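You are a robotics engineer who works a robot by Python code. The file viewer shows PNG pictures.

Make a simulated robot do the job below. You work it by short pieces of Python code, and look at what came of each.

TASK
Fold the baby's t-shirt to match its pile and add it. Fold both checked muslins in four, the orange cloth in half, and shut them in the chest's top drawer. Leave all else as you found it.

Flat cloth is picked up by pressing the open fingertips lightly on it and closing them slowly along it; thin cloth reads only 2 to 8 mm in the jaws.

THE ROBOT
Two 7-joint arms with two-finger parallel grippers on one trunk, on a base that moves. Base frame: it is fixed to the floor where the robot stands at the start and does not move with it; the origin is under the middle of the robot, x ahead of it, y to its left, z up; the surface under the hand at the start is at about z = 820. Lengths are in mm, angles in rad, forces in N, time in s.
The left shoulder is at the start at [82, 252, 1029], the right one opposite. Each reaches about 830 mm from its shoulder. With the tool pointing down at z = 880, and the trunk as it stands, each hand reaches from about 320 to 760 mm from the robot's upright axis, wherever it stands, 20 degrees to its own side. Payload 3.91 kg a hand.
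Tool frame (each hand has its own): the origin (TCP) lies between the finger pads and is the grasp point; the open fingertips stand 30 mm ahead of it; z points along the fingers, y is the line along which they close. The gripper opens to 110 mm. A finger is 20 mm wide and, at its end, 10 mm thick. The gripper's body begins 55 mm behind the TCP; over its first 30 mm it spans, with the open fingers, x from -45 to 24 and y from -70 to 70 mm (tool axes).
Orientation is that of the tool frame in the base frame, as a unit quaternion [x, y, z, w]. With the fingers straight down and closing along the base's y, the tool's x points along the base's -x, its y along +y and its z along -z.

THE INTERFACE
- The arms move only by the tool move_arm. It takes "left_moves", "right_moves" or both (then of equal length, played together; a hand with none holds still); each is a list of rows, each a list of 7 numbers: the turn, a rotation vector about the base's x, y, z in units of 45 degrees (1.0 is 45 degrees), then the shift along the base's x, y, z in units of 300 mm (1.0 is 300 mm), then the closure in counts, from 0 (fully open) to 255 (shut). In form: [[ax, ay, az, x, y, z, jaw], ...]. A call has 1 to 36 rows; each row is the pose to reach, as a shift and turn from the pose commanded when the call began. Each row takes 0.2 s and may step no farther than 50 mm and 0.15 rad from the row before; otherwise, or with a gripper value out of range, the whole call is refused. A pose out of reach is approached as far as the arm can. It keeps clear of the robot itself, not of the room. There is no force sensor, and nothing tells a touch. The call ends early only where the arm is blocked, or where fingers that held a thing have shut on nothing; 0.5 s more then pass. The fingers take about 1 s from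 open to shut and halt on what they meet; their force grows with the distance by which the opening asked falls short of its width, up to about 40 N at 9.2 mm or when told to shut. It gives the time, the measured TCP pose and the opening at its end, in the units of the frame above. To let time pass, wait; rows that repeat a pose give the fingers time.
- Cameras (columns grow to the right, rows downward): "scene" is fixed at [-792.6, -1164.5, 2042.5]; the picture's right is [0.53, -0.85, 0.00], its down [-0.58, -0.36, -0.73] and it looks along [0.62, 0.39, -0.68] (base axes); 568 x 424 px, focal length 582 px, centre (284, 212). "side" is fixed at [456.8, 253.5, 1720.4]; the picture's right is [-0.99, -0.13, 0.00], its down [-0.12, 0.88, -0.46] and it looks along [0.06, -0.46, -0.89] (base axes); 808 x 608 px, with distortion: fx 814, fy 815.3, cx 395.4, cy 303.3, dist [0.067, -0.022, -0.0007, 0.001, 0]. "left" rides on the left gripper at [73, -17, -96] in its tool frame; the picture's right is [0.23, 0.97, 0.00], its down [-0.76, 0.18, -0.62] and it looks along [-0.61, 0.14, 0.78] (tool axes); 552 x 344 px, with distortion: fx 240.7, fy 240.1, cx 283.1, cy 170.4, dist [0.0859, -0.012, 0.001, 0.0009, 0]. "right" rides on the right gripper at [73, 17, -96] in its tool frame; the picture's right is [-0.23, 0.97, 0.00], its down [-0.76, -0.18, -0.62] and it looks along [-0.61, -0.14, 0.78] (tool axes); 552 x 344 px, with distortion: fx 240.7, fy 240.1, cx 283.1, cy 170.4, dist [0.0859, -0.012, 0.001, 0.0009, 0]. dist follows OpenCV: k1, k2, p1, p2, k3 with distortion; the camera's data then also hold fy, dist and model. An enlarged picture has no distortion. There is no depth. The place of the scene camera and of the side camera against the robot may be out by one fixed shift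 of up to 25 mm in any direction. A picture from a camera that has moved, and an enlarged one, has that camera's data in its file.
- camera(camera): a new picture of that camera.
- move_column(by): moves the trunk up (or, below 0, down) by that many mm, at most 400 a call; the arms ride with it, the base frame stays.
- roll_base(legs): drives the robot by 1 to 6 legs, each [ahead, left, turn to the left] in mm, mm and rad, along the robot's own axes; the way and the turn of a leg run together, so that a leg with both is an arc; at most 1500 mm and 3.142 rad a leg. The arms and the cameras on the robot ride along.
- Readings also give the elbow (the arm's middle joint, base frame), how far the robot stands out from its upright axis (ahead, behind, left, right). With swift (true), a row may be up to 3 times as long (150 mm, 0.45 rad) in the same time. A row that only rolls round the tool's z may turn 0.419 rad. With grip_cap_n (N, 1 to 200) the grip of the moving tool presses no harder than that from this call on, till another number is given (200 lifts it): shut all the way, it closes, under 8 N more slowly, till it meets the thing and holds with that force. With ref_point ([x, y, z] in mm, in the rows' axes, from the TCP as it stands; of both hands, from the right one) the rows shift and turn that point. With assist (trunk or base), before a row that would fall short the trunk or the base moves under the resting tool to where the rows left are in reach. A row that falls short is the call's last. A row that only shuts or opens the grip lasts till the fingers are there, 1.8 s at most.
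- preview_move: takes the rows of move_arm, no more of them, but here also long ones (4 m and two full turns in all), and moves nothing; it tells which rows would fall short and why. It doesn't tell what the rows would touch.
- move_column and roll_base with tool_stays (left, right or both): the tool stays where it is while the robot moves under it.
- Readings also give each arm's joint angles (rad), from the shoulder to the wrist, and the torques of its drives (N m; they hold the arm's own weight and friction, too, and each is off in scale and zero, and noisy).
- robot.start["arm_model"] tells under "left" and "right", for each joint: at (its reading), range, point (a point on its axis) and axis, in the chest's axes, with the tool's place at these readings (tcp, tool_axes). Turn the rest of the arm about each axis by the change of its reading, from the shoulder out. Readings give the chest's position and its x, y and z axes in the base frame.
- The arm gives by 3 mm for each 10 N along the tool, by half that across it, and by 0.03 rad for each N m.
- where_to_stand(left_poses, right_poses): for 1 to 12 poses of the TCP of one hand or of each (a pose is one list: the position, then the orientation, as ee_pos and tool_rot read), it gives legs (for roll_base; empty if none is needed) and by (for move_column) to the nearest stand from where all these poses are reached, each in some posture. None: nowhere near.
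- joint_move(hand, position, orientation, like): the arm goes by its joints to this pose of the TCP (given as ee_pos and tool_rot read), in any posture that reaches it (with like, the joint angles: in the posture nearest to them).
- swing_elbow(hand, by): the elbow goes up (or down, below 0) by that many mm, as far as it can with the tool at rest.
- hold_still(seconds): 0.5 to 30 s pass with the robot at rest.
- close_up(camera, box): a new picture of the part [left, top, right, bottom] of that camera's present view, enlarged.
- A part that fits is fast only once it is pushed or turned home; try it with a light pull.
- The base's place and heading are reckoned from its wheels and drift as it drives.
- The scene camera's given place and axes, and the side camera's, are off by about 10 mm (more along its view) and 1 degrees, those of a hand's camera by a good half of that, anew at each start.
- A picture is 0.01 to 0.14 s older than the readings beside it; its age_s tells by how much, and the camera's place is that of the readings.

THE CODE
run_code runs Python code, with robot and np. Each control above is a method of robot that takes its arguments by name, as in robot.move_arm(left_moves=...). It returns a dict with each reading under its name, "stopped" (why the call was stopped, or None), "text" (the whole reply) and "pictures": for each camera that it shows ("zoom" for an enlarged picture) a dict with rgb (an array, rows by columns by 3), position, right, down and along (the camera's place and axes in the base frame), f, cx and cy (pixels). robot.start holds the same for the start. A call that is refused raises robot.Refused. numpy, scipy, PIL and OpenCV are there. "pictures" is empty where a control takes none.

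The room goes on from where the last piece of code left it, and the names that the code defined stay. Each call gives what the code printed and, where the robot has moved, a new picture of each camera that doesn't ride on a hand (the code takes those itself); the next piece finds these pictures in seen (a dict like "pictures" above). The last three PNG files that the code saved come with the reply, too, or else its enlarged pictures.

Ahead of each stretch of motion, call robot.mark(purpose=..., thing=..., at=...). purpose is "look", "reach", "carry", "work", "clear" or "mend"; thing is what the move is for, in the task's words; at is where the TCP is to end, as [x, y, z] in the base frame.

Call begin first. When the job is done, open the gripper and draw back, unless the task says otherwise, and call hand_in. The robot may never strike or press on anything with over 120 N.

Request:
begin()

```text
The code runs in /workdir/runs/start0.
t: 0.0
left_ee_pos: [452.9, 215.8, 982.3]
left_tool_rot: [-0.003, 1.0, -0.001, 0.004]
left_opening: 110.0
left_joint angles: [2.587, 0.853, -1.63, 1.997, 1.922, -1.684, 1.162]
left_joint torques: [12.92, -3.54, 6.01, -2.35, -0.31, -0.15, 0.15]
left_elbow: [304.1, 482.9, 1124.9]
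right_ee_pos: [457.0, -115.9, 1014.3]
right_tool_rot: [-0.002, 1.0, 0.003, -0.001]
right_opening: 110.0
right_joint angles: [2.569, 0.557, -1.527, 1.841, -1.166, 1.717, -1.824]
right_joint torques: [15.05, -0.52, 9.42, -1.19, 0.17, 0.33, 0.17]
right_elbow: [356.0, -402.7, 1147.1]
trunk travel left (down, up): [-289.0, 225.0]
robot x, y, heading: [2.7, -4.1, -0.0]
stands out: [500.0, 320.0, 550.0, 460.0]
chest position: [65.8, 0.1, 1039.9]
chest axes: [[0.8273, 0.0, -0.5617], [0.0, 1.0, 0.0], [0.5617, 0.0, 0.8273]]
at 0 s; pictures: scene, side
```

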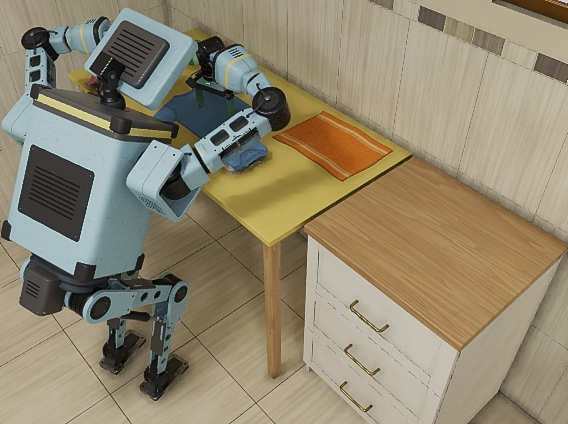

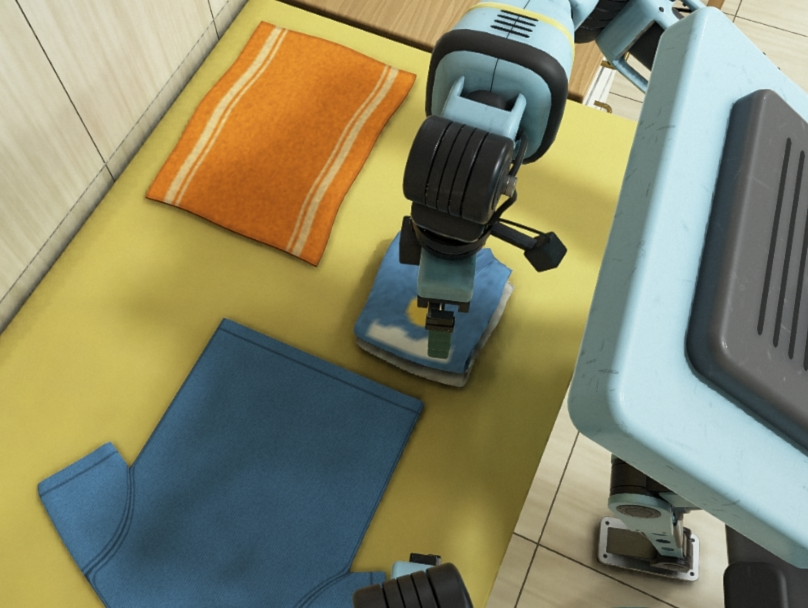

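```python
from PIL import Image
import json
print(robot.start.keys())
print(robot.start['text'])
print(robot.start['arm_model'])
for k,v in robot.start['pictures'].items():
    print(k,{a:b for a,b in v.items() if a!='rgb'})
l=robot.camera(camera='left'); r=robot.camera(camera='right')
print(l['text'])
for nm,x in (('left',l),('right',r)):
    p=x['pictures'][nm]
    print({a:b for a,b in p.items() if a!='rgb'})
    Image.fromarray(p['rgb']).resize((1104,688),Image.LANCZOS).save(nm+'.png')
z=robot.close_up(camera='scene',box=[40,20,300,214])
print({a:b for a,b in z['pictures']['zoom'].items() if a!='rgb'})
Image.fromarray(z['pictures']['zoom']['rgb']).save('z.png')
```

```text
dict_keys(['stopped', 'text', 't', 'left_ee_pos', 'left_tool_rot', 'left_opening', 'left_joint angles', 'left_joint torques', 'left_elbow', 'right_ee_pos', 'right_tool_rot', 'right_opening', 'right_joint angles', 'right_joint torques', 'right_elbow', 'trunk travel left (down, up)', 'robot x, y, heading', 'stands out', 'chest position', 'chest axes', 'pictures', 'arm_model'])
t: 0.0
left_ee_pos: [452.9, 215.8, 982.3]
left_tool_rot: [-0.003, 1.0, -0.001, 0.004]
left_opening: 110.0
left_joint angles: [2.587, 0.853, -1.63, 1.997, 1.922, -1.684, 1.162]
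left_joint torques: [12.92, -3.54, 6.01, -2.35, -0.31, -0.15, 0.15]
left_elbow: [304.1, 482.9, 1124.9]
right_ee_pos: [457.0, -115.9, 1014.3]
right_tool_rot: [-0.002, 1.0, 0.003, -0.001]
right_opening: 110.0
right_joint angles: [2.569, 0.557, -1.527, 1.841, -1.166, 1.717, -1.824]
right_joint torques: [15.05, -0.52, 9.42, -1.19, 0.17, 0.33, 0.17]
right_elbow: [356.0, -402.7, 1147.1]
trunk travel left (down, up): [-289.0, 225.0]
robot x, y, heading: [2.7, -4.1, -0.0]
stands out: [500.0, 320.0, 550.0, 460.0]
chest position: [65.8, 0.1, 1039.9]
chest axes: [[0.8273, 0.0, -0.5617], [0.0, 1.0, 0.0], [0.5617, 0.0, 0.8273]]
{'left': {'at': [2.5871, 0.85329, -1.63101, 1.99735, 1.92231, -1.68424, 1.16239], 'range': [[-1.15192, 2.96706], [-0.40143, 2.56563], [-2.56563, 2.56563], [0.03491, 2.51327], [-2.86234, 2.86234], [-2.00713, 2.00713], [-3.00197, 3.00197]], 'point': [[20.0, 182.0, 0.0], [20.0, 252.0, 0.0], [54.6, 327.2, 55.8], [148.6, 483.1, 204.3], [189.6, 406.1, 258.7], [244.7, 216.2, 326.0], [275.9, 216.1, 280.8]], 'axis': [[0.0, -1.0, 0.0], [-0.8502, 0.0, 0.5265], [-0.3462, -0.7534, -0.559], [0.8248, 0.0395, -0.5641], [-0.2638, 0.9092, -0.322], [-0.7535, -0.4027, -0.5196], [-0.5684, 0.002, 0.8228]], 'slides': [False, False, False, False, False, False, False], 'tcp': [352.7, 215.8, 169.7], 'tool_axes': [[-0.8227, -0.0061, -0.5684], [-0.0039, 1.0, -0.0051], [0.5684, -0.002, -0.8228]]}, 'right': {'at': [2.56947, 0.55728, -1.52664, 1.8408, -1.16658, 1.71688, -1.82369], 'range': [[-1.15192, 2.96706], [-0.40143, 2.56563], [-2.56563, 2.56563], [0.03491, 2.51327], [-2.86234, 2.86234], [-2.00713, 2.00713], [-3.00197, 3.00197]], 'point': [[20.0, -182.0, 0.0], [20.0, -252.0, 0.0], [65.9, -304.8, 71.2], [180.4, -402.6, 251.5], [207.2, -316.9, 301.5], [231.7, -116.7, 356.0], [262.5, -116.5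, 310.5]], 'axis': [[0.0, -1.0, 0.0], [0.8408, 0.0, -0.5414], [0.4594, -0.5289, 0.7135], [-0.8526, -0.0375, 0.5212], [0.1174, 0.9582, 0.2609], [-0.8035, 0.246, -0.5421], [0.5603, 0.005, -0.8283]], 'slides': [False, False, False, False, False, False, False], 'tcp': [338.2, -115.8, 198.7], 'tool_axes': [[-0.8283, -0.0042, -0.5603], [-0.0063, 1.0, 0.0018], [0.5603, 0.005, -0.8283]]}}
scene {'position': array([ -792.6, -1164.5,  2042.5]), 'right': array([ 0.5288, -0.8487,  0.    ]), 'down': array([-0.5813, -0.3622, -0.7287]), 'along': array([ 0.6185,  0.3853, -0.6849]), 'f': 582.5, 'cx': 284.0, 'cy': 212.0, 'age_s': 0.099}
right {'position': array([ 384.4,  -99.9, 1110.3]), 'right': array([0.2226, 0.9749, 0.0051]), 'down': array([ 0.7638, -0.1777,  0.6205]), 'along': array([ 0.6058, -0.1342, -0.7841]), 'f': 240.7, 'cx': 283.1, 'cy': 170.4, 'fy': 240.1, 'dist': array([ 0.0859, -0.012 ,  0.001 ,  0.0009,  0.    ]), 'model': 'radial', 'age_s': 0.03}
left {'position': array([ 380.7,  197.5, 1077.9]), 'right': array([-0.2335,  0.9723, -0.0028]), 'down': array([0.7556, 0.1832, 0.6288]), 'along': array([ 0.612 ,  0.1448, -0.7775]), 'f': 240.7, 'cx': 283.1, 'cy': 170.4, 'fy': 240.1, 'dist': array([ 0.0859, -0.012 ,  0.001 ,  0.0009,  0.    ]), 'model': 'radial', 'age_s': 0.043}
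side {'position': array([ 456.8,  253.5, 1720.4]), 'right': array([-0.9911, -0.1329,  0.    ]), 'down': array([-0.1181,  0.8805, -0.4592]), 'along': array([ 0.061 , -0.4551, -0.8884]), 'f': 814.0, 'cx': 395.4, 'cy': 303.3, 'fy': 815.3, 'dist': array([ 0.067 , -0.022 , -0.0007,  0.001 ,  0.    ]), 'model': 'radial', 'age_s': 0.067}
taken
{'position': array([ 380.7,  197.5, 1077.9]), 'right': array([-0.2335,  0.9723, -0.0028]), 'down': array([0.7556, 0.1832, 0.6288]), 'along': array([ 0.612 ,  0.1448, -0.7775]), 'f': 240.7, 'cx': 283.1, 'cy': 170.4, 'fy': 240.1, 'dist': array([ 0.0859, -0.012 ,  0.001 ,  0.0009,  0.    ]), 'model': 'radial', 'age_s': 0.043}
{'position': array([ 384.4,  -99.9, 1110.3]), 'right': array([0.2226, 0.9749, 0.0051]), 'down': array([ 0.7638, -0.1777,  0.6205]), 'along': array([ 0.6058, -0.1342, -0.7841]), 'f': 240.7, 'cx': 283.1, 'cy': 170.4, 'fy': 240.1, 'dist': array([ 0.0859, -0.012 ,  0.001 ,  0.0009,  0.    ]), 'model': 'radial', 'age_s': 0.03}
{'position': array([ -792.6, -1164.5,  2042.5]), 'right': array([ 0.5288, -0.8487,  0.    ]), 'down': array([-0.5813, -0.3622, -0.7287]), 'along': array([ 0.6185,  0.3853, -0.6849]), 'f': 1272.5, 'cx': 533.0, 'cy': 419.5, 'age_s': 0.099}
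at 0 s; pictures: left.png, right.png, z.png
```

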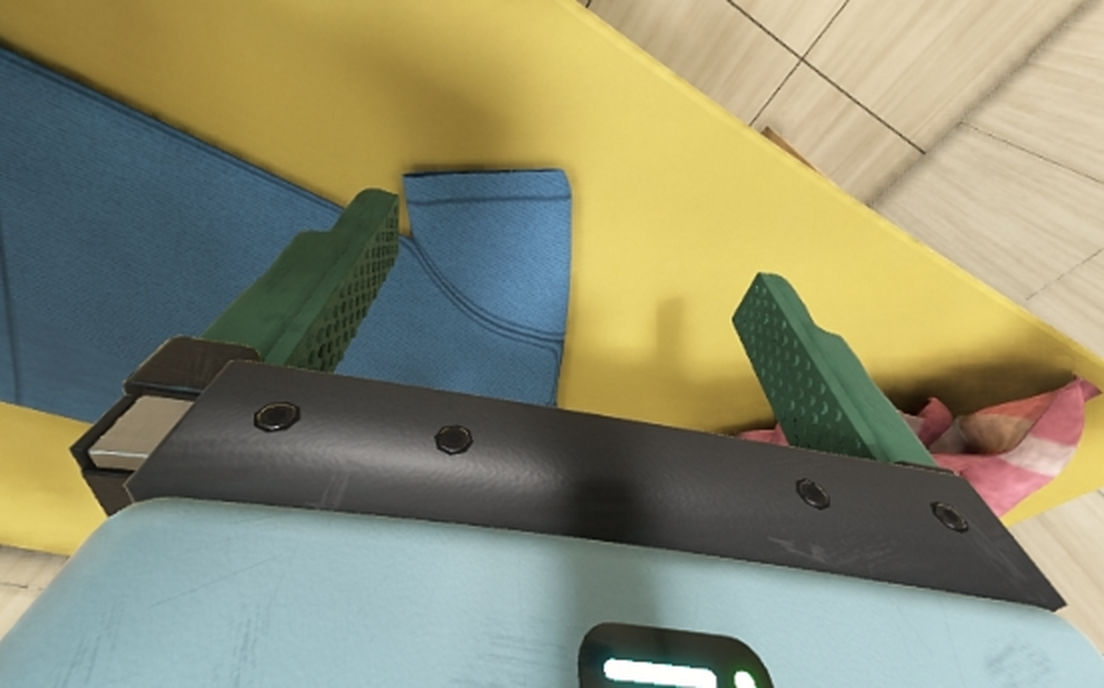

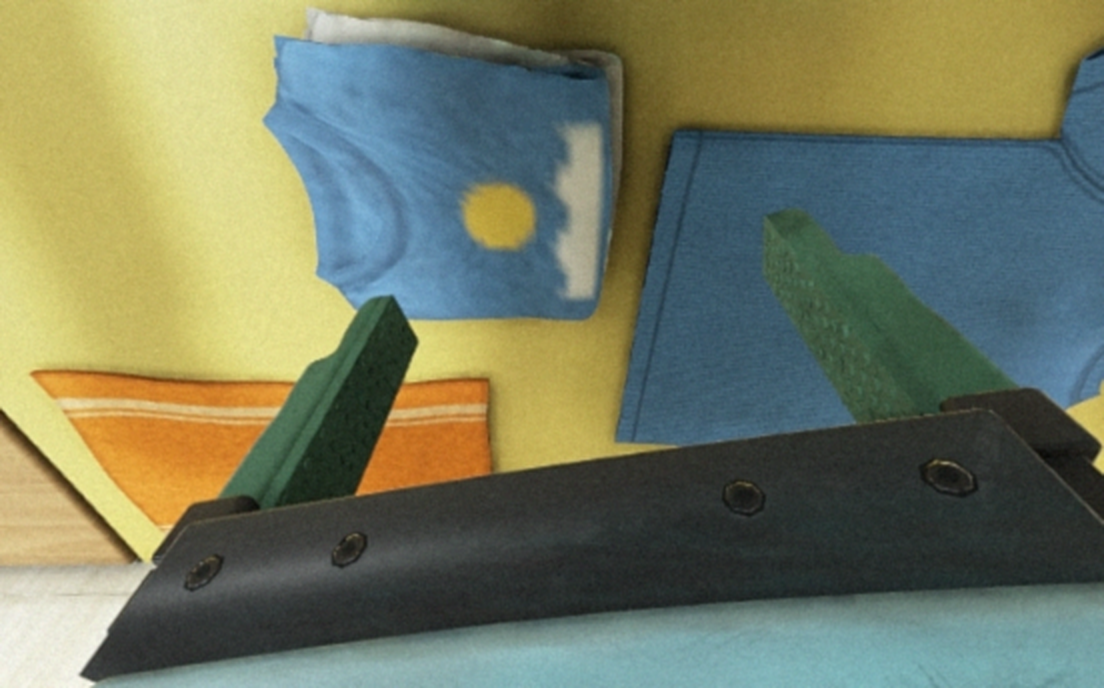

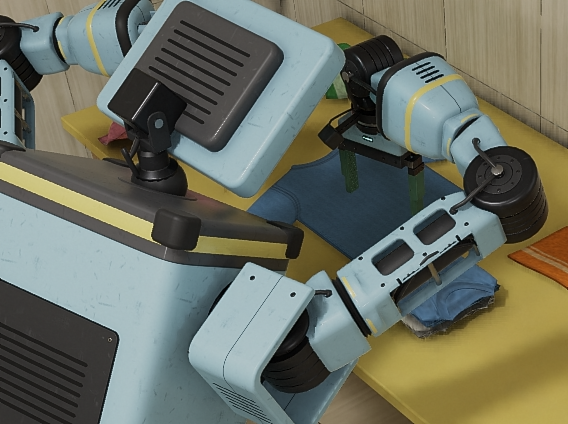

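```python
import cv2
from scipy.spatial.transform import Rotation as Rot
def K(p):
    return np.array([[p['f'],0,p['cx']],[0,p.get('fy',p['f']),p['cy']],[0,0,1.]])
def D(p):
    return np.array(p['dist'],float) if 'dist' in p else np.zeros(5)
def RM(p): return np.array([p['right'],p['down'],p['along']])
def ray(p,u,v):
    q=cv2.undistortPoints(np.array([[[u,v]]],float),K(p),D(p))[0,0]
    d=RM(p).T@np.array([q[0],q[1],1.]); return d/np.linalg.norm(d)
def onz(p,u,v,z=820):
    d=ray(p,u,v); o=np.array(p['position']); return o+d*(z-o[2])/d[2]
def proj(p,P):
    P=np.atleast_2d(np.array(P,float)); c=(P-p['position'])@RM(p).T
    x=c[:,0]/c[:,2]; y=c[:,1]/c[:,2]; d=D(p); r2=x*x+y*y
    k=1+d[0]*r2+d[1]*r2*r2+d[4]*r2**3
    xd=x*k+2*d[2]*x*y+d[3]*(r2+2*x*x); yd=y*k+d[2]*(r2+2*y*y)+2*d[3]*x*y
    uv=np.stack([xd*p['f']+p['cx'],yd*p.get('fy',p['f'])+p['cy']],1)
    uv[(c[:,2]<=0)|(r2>3.5)]=-1e4
    return uv
def tri(obs):
    A=np.zeros((3,3));b=np.zeros(3)
    for p,u,v in obs:
        d=ray(p,u,v);M=np.eye(3)-np.outer(d,d);A+=M;b+=M@p['position']
    X=np.linalg.solve(A,b)
    return X,[float(np.linalg.norm(np.cross(X-p['position'],ray(p,u,v)))) for p,u,v in obs]
def top(p,xr=(250,900),yr=(-600,800),z=820,s=1.0,grid=50,name=None):
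    # up = +x, left = +y
    H=int((xr[1]-xr[0])*s);W=int((yr[1]-yr[0])*s)
    yy,xx=np.meshgrid(yr[1]-np.arange(W)/s,xr[1]-np.arange(H)/s)
    P=np.stack([xx.ravel(),yy.ravel(),np.full(xx.size,z)],1)
    uv=proj(p,P).astype(np.float32)
    im=cv2.remap(np.ascontiguousarray(p['rgb']),uv[:,0].reshape(H,W),uv[:,1].reshape(H,W),cv2.INTER_CUBIC)
    if grid:
        ov=im.copy()
        for x in range(int(np.ceil(xr[0]/grid))*grid,int(xr[1]),grid):
            r=int((xr[1]-x)*s);cv2.line(ov,(0,r),(W,r),(255,255,255),1)
        for y in range(int(np.ceil(yr[0]/grid))*grid,int(yr[1]),grid):
            c=int((yr[1]-y)*s);cv2.line(ov,(c,0),(c,H),(255,255,255),1)
        im=cv2.addWeighted(im,0.75,ov,0.25,0)
        for x in range(int(np.ceil(xr[0]/grid))*grid,int(xr[1]),grid):
            r=int((xr[1]-x)*s);cv2.putText(im,str(x),(2,r-2),0,0.4,(255,0,0),1)
        for y in range(int(np.ceil(yr[0]/grid))*grid,int(yr[1]),grid):
            c=int((yr[1]-y)*s);cv2.putText(im,str(y),(c+2,12),0,0.4,(255,0,0),1)
    if name: Image.fromarray(im).save(name)
    return im
P0=robot.start['pictures']
top(P0['side'],xr=(200,950),yr=(-650,450),name='a.png')
top(P0['scene'],xr=(200,1000),yr=(-700,900),s=0.8,name='b.png')
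im=np.concatenate([top(l['pictures']['left'],xr=(250,800),yr=(-300,900)),top(r['pictures']['right'],xr=(250,800),yr=(-600,600))],0)
Image.fromarray(im).save('c.png')
```

```text
at 0 s; pictures: a.png, b.png, c.png
```

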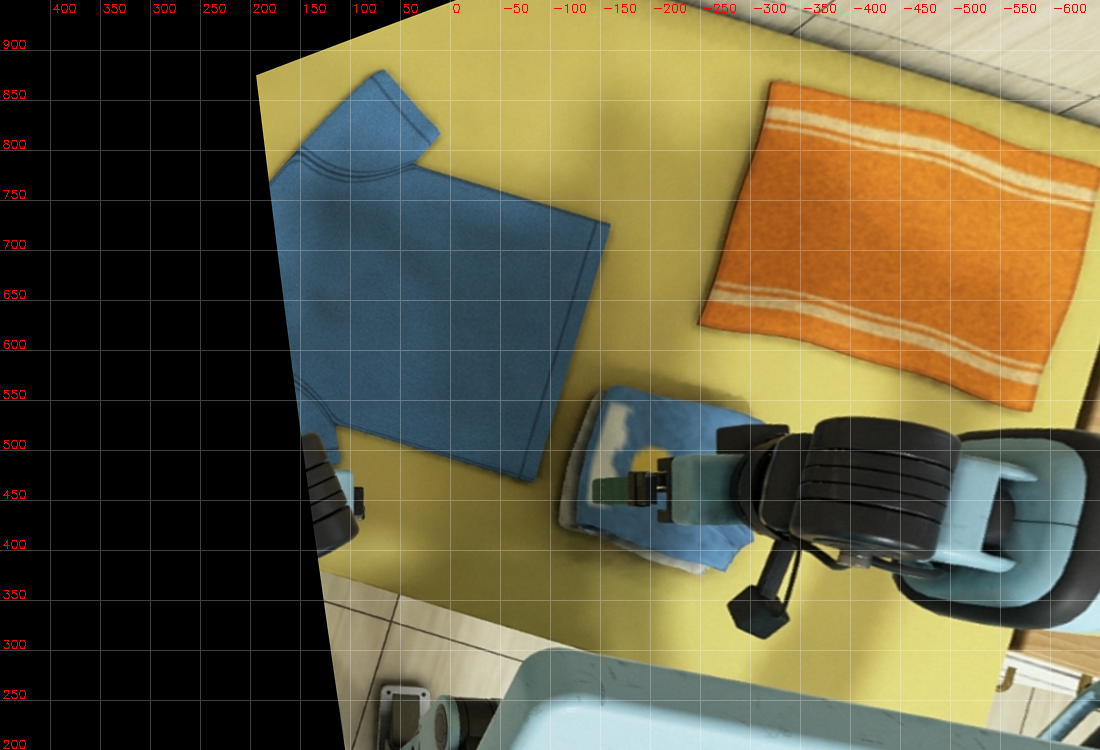

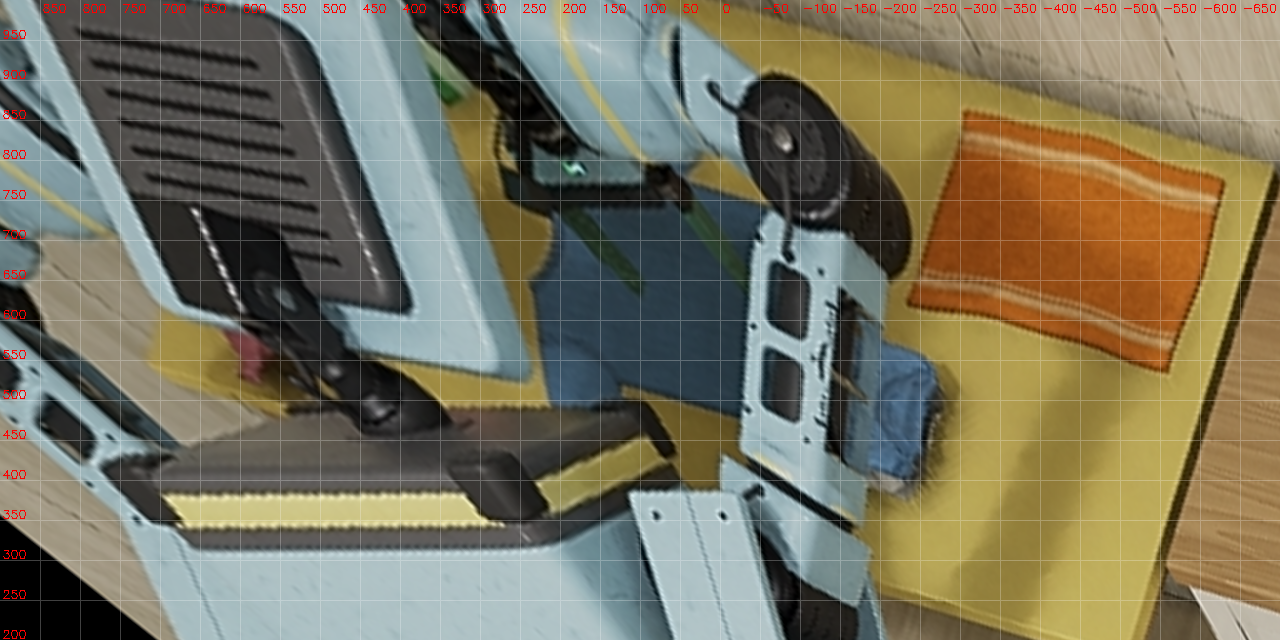

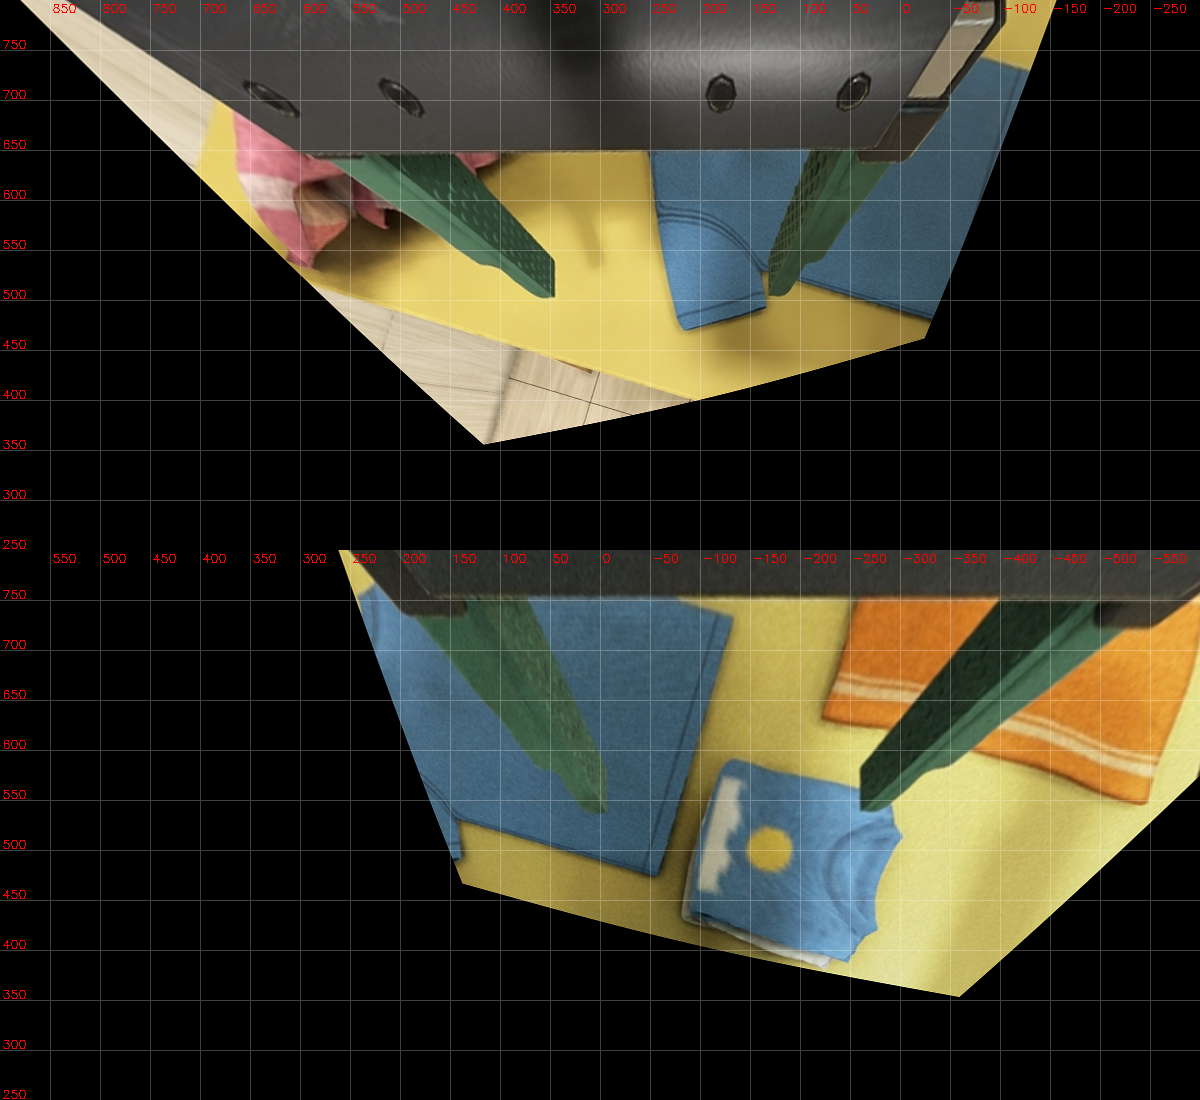

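```python
def zoom(cam,box,name=None):
    z=robot.close_up(camera=cam,box=box)['pictures']['zoom']
    if name: Image.fromarray(z['rgb']).save(name)
    return z
z1=zoom('side',[330,210,550,400],'a.png')
z2=zoom('right',[110,0,330,170],'b.png')
z3=zoom('scene',[150,15,250,90],'c.png')
print(z1['rgb'].shape,z2['rgb'].shape)
```

```text
(609, 808, 3) (347, 552, 3)
at 0 s; pictures: a.png, b.png, c.png
```

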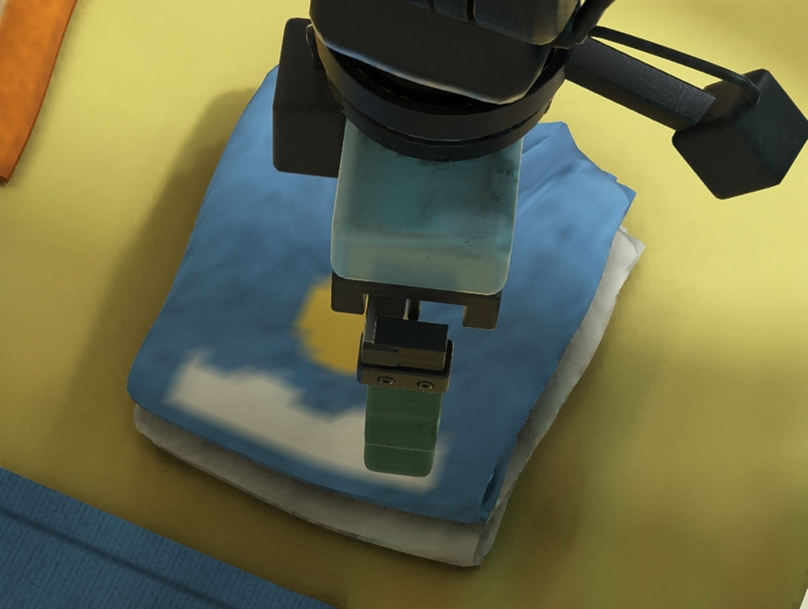

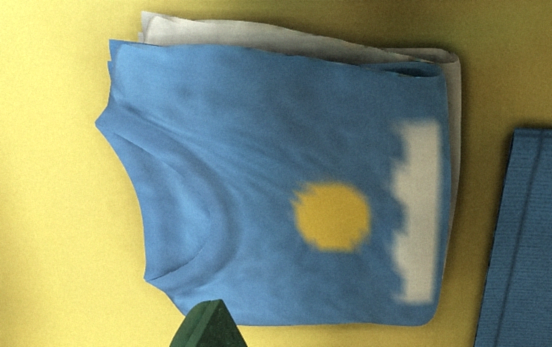

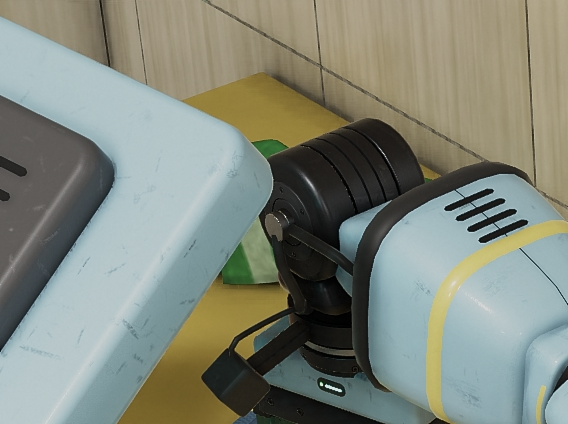

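```python
pl=l['pictures']['left']; pr=r['pictures']['right']; ps=P0['side']; pc=P0['scene']
def crop(p,box,sc=4):
    im=Image.fromarray(p['rgb']).crop(box); return im.resize((im.width*sc,im.height*sc),Image.BICUBIC)
pts={'hem_near':[(ps,423.5,401.5),(pr,337.2,64.8)],
'hem_far':[(ps,223.5,318.5),(pr,307.8,220.8)],
'or_nl':[(ps,317,266),(pr,244.3,189.3),(pc,274.5,137.5)],
'or_nr':[(ps,416,74),(pr,15,185.8),(pc,341.5,181.5)],
'or_fl':[(ps,263,21),(pc,392.5,150)],
'sl':[(pl,201.5,86.5),(pr,540,27)],
}
for k,o in pts.items():
    print(k,tri(o),[onz(*a,822).round(0) for a in o])
# pile
for k,o in {'pile_far_fold':[(z1,127,390),(z2,436,322)],'pile_near_fold':[(z1,487,521),(z2,443,64)],'pile_sh':[(z1,636,194),(z2,110,40)],'neck':[(z1,565,123),(z2,95,122)],'grey':[(z1,645,244),(z2,142,11)]}.items():
    print(k,tri(o))
za=zoom('scene',[290,200,480,424],'a.png')
zb=zoom('scene',[55,55,115,100],'b.png')
zc=zoom('left',[350,150,552,290],'c.png')
```

```text
hem_near (array([464.51059315, -65.02626204, 864.17352709]), [4.364201962819644, 4.364201962819608]) [array([469., -83., 822.]), array([474., -57., 822.])]
hem_far (array([ 713.83924176, -137.66473861,  844.00286046]), [9.737902710008447, 9.737902710008452]) [array([ 725., -158.,  822.]), array([ 732., -132.,  822.])]
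or_nl (array([ 629.26999697, -235.56659949,  817.84334635]), [12.476657877702044, 15.46723254252227, 5.713668247647528]) [array([ 624., -246.,  822.]), array([ 631., -219.,  822.]), array([ 619., -246.,  822.])]
or_nr (array([ 541.19715843, -560.91223866,  820.38533389]), [15.09653451177978, 12.697313628758268, 7.239643266102885]) [array([ 539., -579.,  822.]), array([ 545., -542.,  822.]), array([ 531., -560.,  822.])]
or_fl (array([ 769.59077863, -635.1929634 ,  831.1535112 ]), [5.931456998457772, 5.931456998457922]) [array([ 778., -651.,  822.]), array([ 773., -630.,  822.])]
sl (array([489.38559696, 135.48079983, 823.55375007]), [1.431698823366869, 1.4316988233669823]) [array([492., 135., 822.]), array([488., 136., 822.])]
pile_far_fold (array([ 551.55410608, -123.7355753 ,  885.86310878]), [8.524975502071618, 8.524975502071579])
pile_near_fold (array([423.94448658, -93.04944529, 897.43803399]), [2.466979454778771, 2.466979454778828])
pile_sh (array([ 389.85470877, -163.03970952,  997.98933474]), [6.809859508763445, 6.809859508763471])
neck (array([ 412.29134698, -242.68201117,  896.43801303]), [10.895531724491198, 10.895531724491129])
grey (array([ 385.92997922, -153.90363149,  990.26017255]), [3.526340228813748, 3.526340228813825])
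at 0 s; pictures: a.png, b.png, c.png
```

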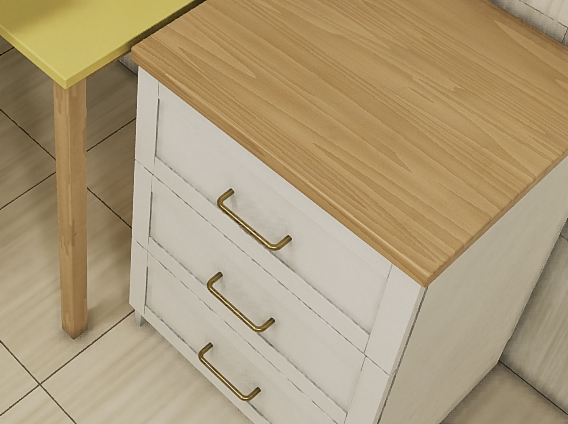

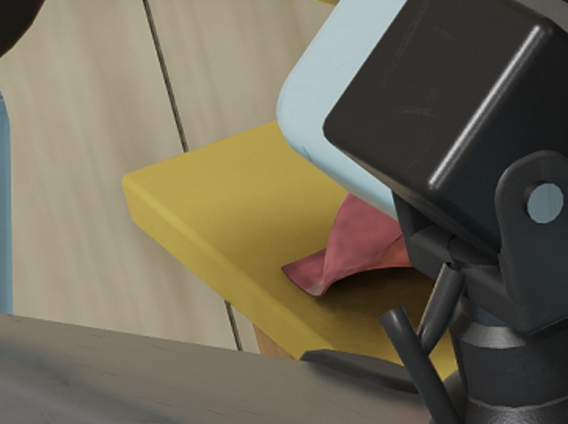

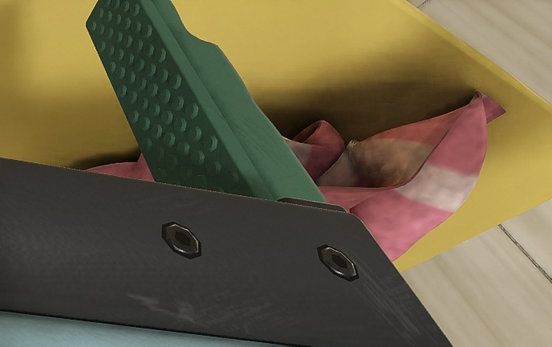

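```python
a=onz(pl,288,0,820);b=onz(pl,550,184,820);print(a,b,np.degrees(np.arctan2(a[0]-b[0],b[1]-a[1])))
a=onz(ps,485,607,820);b=onz(ps,571,385,820);print(a,b,np.degrees(np.arctan2(b[0]-a[0],a[1]-b[1])))
a=onz(ps,0,333,820);b=onz(ps,249,0,820);print(a,b,np.degrees(np.arctan2(b[0]-a[0],a[1]-b[1])))
TH=np.radians(-16.4)
RT=Rot.from_euler('z',TH); MT=RT.as_matrix()
def B(p): return MT@np.array(p,float)      # table->base
def Tt(p): return MT.T@np.array(p,float)   # base->table
def tcam(p,shift=(0,0,0)):
    q=dict(p)
    for k in('position','right','down','along'): q[k]=Tt(p[k])
    q['position']=q['position']+np.array(shift); return q
for nm,(u,v) in dict(fr=(269,243.5),br=(411.5,154),fl=(68,74.3)).items(): print(nm,onz(tcam(pc),u,v,820))
for nm,(u,v) in dict(arm=(404,235),sl_in=(403,173),sl_out=(569,171),sh=(563,338),e=(558,404)).items(): print(nm,onz(tcam(pl),u/2,v/2,823).round())
for nm,(u,v) in dict(hn=(675,130),hf=(616,442),arm=(1060,139)).items(): print(nm,onz(tcam(pr),u/2,v/2,823).round())
for nm,(u,v) in dict(hn=(423.5,401.5),hf=(223.5,318.5),armn=(348,571),armf=(131,467),slin=(112,442),slout=(38,487),sh=(88,577)).items(): print('side',nm,onz(tcam(ps),u,v,823).round())
for z in (840,850,860,870):
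    print(z,[onz(tcam(z2),*q,z)[:2].round().tolist() for q in [(436,322),(443,64),(110,40),(95,122),(146,281)]], [onz(tcam(z1),*q,z)[:2].round().tolist() for q in [(127,390),(487,521),(636,194),(565,123)]])
top(tcam(pr),xr=(400,720),yr=(-250,150),z=850,s=2,name='a.png')
```

```text
[399.8515998  205.60236223 820.        ] [522.48795782 594.80110288 820.        ] -17.48961743643749
[379.72150951 130.54272762 820.        ] [ 299.03705809 -127.89175542  820.        ] -17.338607400496656
[ 986.17009224 -104.24680926  820.        ] [ 808.44830914 -691.90589092  820.        ] -16.8265383326863
fr [ 312.24055529 -440.10133525  820.        ]
br [ 952.71763817 -443.1854391   820.        ]
fl [320.18129244 833.31932091 820.        ]
arm [467. 280. 823.]
sl_in [433. 268. 823.]
sl_out [388. 343. 823.]
sh [487. 396. 823.]
e [545. 425. 823.]
hn [470.  79. 823.]
hf [738.  81. 823.]
arm [469. 286. 823.]
side hn [473.  53. 823.]
side hf [740.  54. 823.]
side armn [472. 259. 823.]
side armf [741. 256. 823.]
side slin [777. 240. 823.]
side slout [822. 316. 823.]
side sh [718. 373. 823.]
840 [[588.0, 48.0], [440.0, 36.0], [439.0, -118.0], [476.0, -135.0], [568.0, -133.0]] [[582.0, 12.0], [440.0, 6.0], [438.0, -144.0], [475.0, -163.0]]
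850 [[581.0, 46.0], [438.0, 35.0], [438.0, -113.0], [473.0, -130.0], [561.0, -128.0]] [[580.0, 16.0], [439.0, 10.0], [437.0, -138.0], [474.0, -157.0]]
860 [[574.0, 45.0], [436.0, 34.0], [436.0, -108.0], [470.0, -124.0], [555.0, -122.0]] [[577.0, 20.0], [439.0, 14.0], [437.0, -132.0], [472.0, -151.0]]
870 [[567.0, 44.0], [435.0, 33.0], [434.0, -103.0], [467.0, -119.0], [549.0, -117.0]] [[575.0, 24.0], [438.0, 19.0], [436.0, -127.0], [471.0, -145.0]]
at 0 s; pictures: a.png
```

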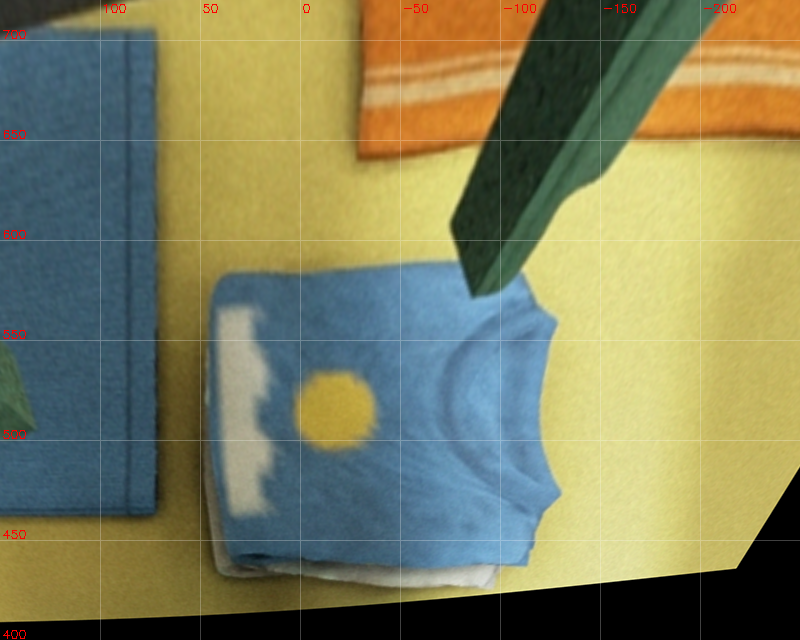

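```python
from scipy.spatial.transform import Slerp
SIDE_SH=(-2,26,0)
R0=Rot.from_quat([0,1,0,0])
def ori(yaw=0,tu=0,tv=0):
    """tool down in table frame; yaw deg about z; fingers lean toward +u by tu deg, toward +v by tv deg"""
    t=np.radians([tv,-tu,0.])
    return Rot.from_rotvec(t)*Rot.from_euler('z',np.radians(yaw))*R0
def cnt(mm): return float(np.clip(255*(1-mm/110.),0,255))
S={'last':robot.start}
def meas(h,res=None):
    res=res or S['last']
    return Tt(res[h+'_ee_pos']), RT.inv()*Rot.from_quat(res[h+'_tool_rot'])
cmd={}
def resync(hs=('left','right')):
    for h in hs:
        p,R=meas(h); cmd[h]=(p,R,cmd[h][2] if h in cmd else 110.)
resync()
def basepose():
    x,y,th=S['last']['robot x, y, heading']; return Tt([x,y,0])[:2], th-TH
def status(res=None):
    res=res or S['last']
    for h in('left','right'):
        p,R=meas(h,res); M=R.as_matrix()
        print(h,'pos',p.round(1),'err',(p-cmd[h][0]).round(1),'rerr %.3f'%(R*cmd[h][1].inv()).magnitude(),'z',M[:,2].round(2),'x',M[:,0].round(2),'open',res[h+'_opening'],'q',np.round(res[h+'_joint angles'],2),'elb',Tt(res[h+'_elbow']).round())
    b=basepose(); print('t',res['t'],'base',b[0].round(),round(b[1],3),'chest z',res['chest position'][2],'stopped',res['stopped'])
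def rows(h,poses):
    p0,Rr,_=cmd[h]; out=[]
    for p,R,j in poses:
        rv=B((R*Rr.inv()).as_rotvec())/(np.pi/4); d=B(np.array(p,float)-p0)/300
        out.append([*map(float,rv),*map(float,d),cnt(j)])
    return out
def go(L=None,R=None,preview=False,quiet=False,**kw):
    n=max(len(L or []),len(R or []))
    if L: L=list(L)+[L[-1]]*(n-len(L))
    if R: R=list(R)+[R[-1]]*(n-len(R))
    if preview:
        a={}
        idx=np.unique(np.linspace(0,n-1,min(n,36)).round().astype(int))
        if L:a['left_moves']=rows('left',[L[i] for i in idx])
        if R:a['right_moves']=rows('right',[R[i] for i in idx])
        res=robot.preview_move(**a); print(res['text']); return res
    for i in range(0,n,36):
        a={}
        if L:a['left_moves']=rows('left',L[i:i+36])
        if R:a['right_moves']=rows('right',R[i:i+36])
        res=robot.move_arm(**a,**kw); S['last']=res
        for h,X in(('left',L),('right',R)):
            if X:
                p,Rr,j=X[i:i+36][-1]; cmd[h]=(np.array(p,float),Rr,j)
        if res['stopped']:
            print('STOPPED',res['stopped']); status(); resync([h for h,X in(('left',L),('right',R)) if X]); return res
    if not quiet: status()
    return res
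def curve(keys,n=None,step=40,rstep=0.12,smooth=True):
    """keys: list of (p,R,j), first = start. Returns rows (without the start)."""
    from scipy.interpolate import PchipInterpolator
    P=np.array([k[0] for k in keys],float); J=np.array([k[2] for k in keys],float)
    c=[max(np.linalg.norm(P[i+1]-P[i])/step,(keys[i+1][1]*keys[i][1].inv()).magnitude()/rstep,1e-3) for i in range(len(keys)-1)]
    s=np.r_[0,np.cumsum(c)]
    if n is None: n=max(1,int(np.ceil(s[-1])))
    t=np.linspace(0,s[-1],n+1)[1:]; t[-1]=s[-1]
    Pi=PchipInterpolator(s,P)(t) if smooth and len(keys)>2 else np.stack([np.interp(t,s,P[:,k]) for k in range(3)],1)
    Ri=Slerp(s,Rot.concatenate([k[1] for k in keys]))(np.clip(t,0,s[-1])); Ji=np.interp(t,s,J)
    return [(Pi[i],Ri[i],Ji[i]) for i in range(n)]
def both(kl,kr,**kw):
    n=max(len(curve(kl,**kw)),len(curve(kr,**kw)))
    return curve(kl,n=n,**kw),curve(kr,n=n,**kw)
def mark(purpose,thing,at): robot.mark(purpose=purpose,thing=thing,at=[float(x) for x in B(at)])
def pose7(p,R): return [*map(float,B(p)),*map(float,(RT*R).as_quat())]
def drive(u,v,hd=0.,**kw):
    (b,h)=basepose(); th=hd-h
    d=Rot.from_euler('z',-h).apply([u-b[0],v-b[1],0])[:2]
    if abs(th)>1e-4:
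        V=np.array([[np.sin(th),-(1-np.cos(th))],[1-np.cos(th),np.sin(th)]])/th; d=np.linalg.solve(V,d)
    res=robot.roll_base(legs=[[float(d[0]),float(d[1]),float(th)]],**kw); S['last']=res; resync(); status(); return res
def cam(n):
    p=robot.camera(camera=n)['pictures'][n]
    return tcam(p,SIDE_SH if n=='side' else (0,0,0))
def zm(n,box):
    p=robot.close_up(camera=n,box=[int(b) for b in box])['pictures']['zoom']
    return tcam(p,SIDE_SH if n=='side' else (0,0,0))
def save(im,name,sc=1):
    im=Image.fromarray(im if isinstance(im,np.ndarray) else im['rgb'])
    if sc!=1: im=im.resize((int(im.width*sc),int(im.height*sc)),Image.LANCZOS)
    im.save(name)
status()
for yl,yr_ in((90,-90),(-90,90)):
    Lp=[pose7([410,325,850],ori(yl)),pose7([650,325,860],ori(yl)),pose7([800,325,850],ori(yl))]
    Rp=[pose7([480,100,850],ori(yr_)),pose7([580,100,860],ori(yr_)),pose7([730,100,850],ori(yr_))]
    print(robot.where_to_stand(left_poses=Lp,right_poses=Rp)['text'])
# own kinematics
AM=robot.start['arm_model']
def fk(h,q):
    m=AM[h]; R=np.eye(3); t=np.zeros(3); pts=[]
    for i in range(7):
        Ri=Rot.from_rotvec(np.array(m['axis'][i])*(q[i]-m['at'][i])).as_matrix(); p=np.array(m['point'][i])
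        pts.append(R@p+t); t=R@(p-Ri@p)+t; R=R@Ri
    return R@np.array(m['tcp'])+t, R@np.array(m['tool_axes']).T, pts
print(fk('left',robot.start['left_joint angles'])[:2])
from scipy.optimize import least_squares
def chest(bu=None,bv=None,hd=None):
    res=S['last']; C=MT.T@np.array(res['chest axes']).T; c=Tt(res['chest position']); b,h=basepose()
    if bu is not None:
        Z=Rot.from_euler('z',hd-h).as_matrix(); C=Z@C; c=Z@(c-np.r_[b,0])+[bu,bv,0]
    return c,C
def ik(h,p,R,q0,ch):
    c,C=ch; pt=C.T@(np.array(p)-c); Rt=C.T@R.as_matrix(); rg=np.array(AM[h]['range'])
    def f(q):
        a,b,_=fk(h,q); return np.r_[a-pt,200*Rot.from_matrix(b@Rt.T).as_rotvec(),0.5*(q-q0)]
    s=least_squares(f,np.clip(q0,rg[:,0]+.01,rg[:,1]-.01),bounds=(rg[:,0],rg[:,1])); return s.x,np.linalg.norm(s.fun[:6])
ch=chest(100,215,0)
for h,p in(('left',[410,325,850]),('left',[800,325,850]),('right',[480,100,850]),('right',[730,100,850])):
    for y in(90,-90):
        q,e=ik(h,p,ori(y),np.array(robot.start[h+'_joint angles']),ch); print(h,p,y,q.round(2),round(e,1))
```

```text
left pos [373.5 334.9 982.3] err [0. 0. 0.] rerr 0.000 z [ 0.01  0.   -1.  ] x [-0.96 -0.29 -0.01] open 110.0 q [ 2.59  0.85 -1.63  2.    1.92 -1.68  1.16] elb [ 155.  549. 1125.]
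right pos [ 471.1   17.8 1014.3] err [0. 0. 0.] rerr 0.000 z [-0.    0.01 -1.  ] x [-0.96 -0.29  0.  ] open 110.0 q [ 2.57  0.56 -1.53  1.84 -1.17  1.72 -1.82] elb [ 455. -286. 1147.]
t 0.0 base [ 4. -3.] 0.286 chest z 1039.9 stopped None
legs: [[300.0, 0.0, 0.0]]
by: 200.0
legs: [[300.0, 0.0, 0.0]]
by: 200.0
(array([352.67403783, 215.59102182, 170.0445133 ]), array([[-0.82210552, -0.00302881,  0.56926483],
       [-0.00554122,  1.00000159, -0.00271387],
       [-0.56926521, -0.00537288, -0.82219984]]))
left [410, 325, 850] 90 [ 2.97  0.33 -2.31  2.37  2.09 -0.79  3.  ] 26.9
left [410, 325, 850] -90 [ 2.33  0.57 -1.67  2.45  1.64 -1.46  0.3 ] 0.0
left [800, 325, 850] 90 [ 2.23 -0.02 -1.8   0.45  1.8  -1.53  2.03] 0.0
left [800, 325, 850] -90 [ 2.22 -0.02 -1.73  0.45  1.74 -1.55 -1.11] 0.0
right [480, 100, 850] 90 [ 2.16  0.62 -1.53  2.28 -1.57  1.62 -3.  ] 13.2
right [480, 100, 850] -90 [ 2.37  0.63 -1.74  2.26 -1.48  1.43  0.04] 0.0
right [730, 100, 850] 90 [ 2.8   0.16 -2.55  1.77 -1.57  0.6  -3.  ] 109.1
right [730, 100, 850] -90 [ 2.31  0.31 -1.79  1.17 -1.38  1.46 -0.73] 0.0
at 0 s; pictures: scene, side
```

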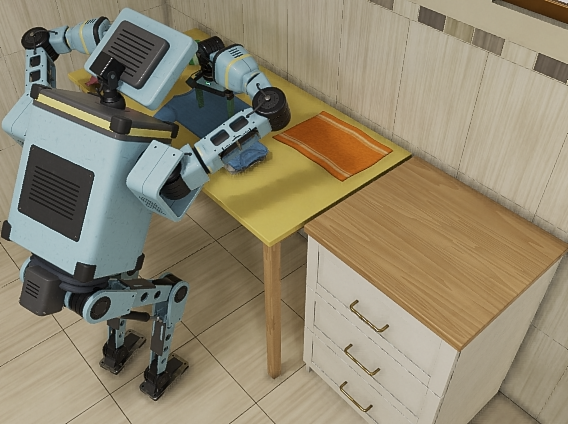

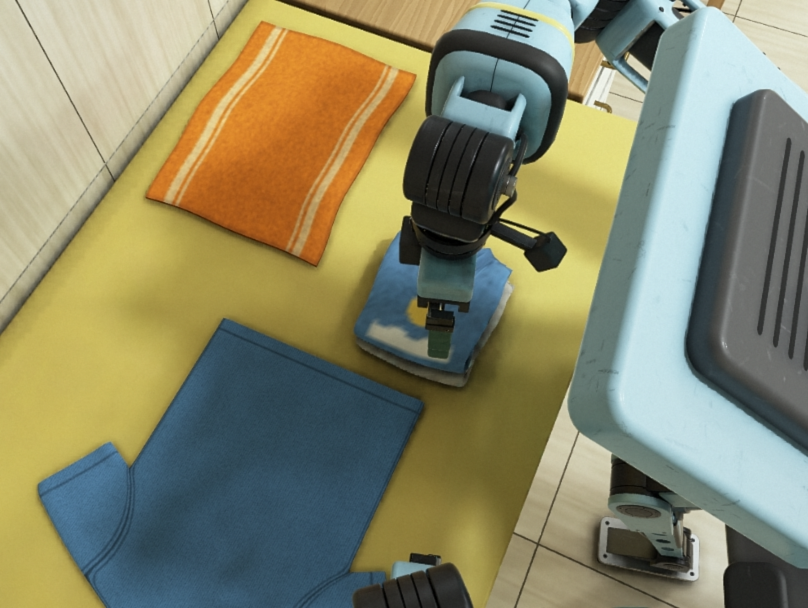

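```python
mark('reach',"baby's t-shirt",[550,93,1014])
drive(95,205,0)
cl=cam('left');cr=cam('right');cs=cam('side')
top(cs,xr=(300,950),yr=(-450,550),name='a.png')
im=np.concatenate([top(cl,xr=(400,850),yr=(0,900)),top(cr,xr=(400,850),yr=(-300,600))],0); save(im,'b.png')
save(cl,'c.png',2)
```

```text
left pos [544.1 420.5 982. ] err [0. 0. 0.] rerr 0.000 z [ 0.01 -0.   -1.  ] x [-1.   -0.   -0.01] open 110.0 q [ 2.59  0.85 -1.63  2.    1.92 -1.68  1.16] elb [ 396.  688. 1125.]
right pos [ 547.    89.2 1014.4] err [0. 0. 0.] rerr 0.000 z [-0.    0.01 -1.  ] x [-1.  0.  0.] open 110.0 q [ 2.57  0.56 -1.53  1.84 -1.17  1.72 -1.82] elb [ 445. -197. 1147.]
t 2.6 base [ 87. 207.] -0.004 chest z 1039.9 stopped None
at 3 s; pictures: scene, side, a.png, b.png, c.png
```

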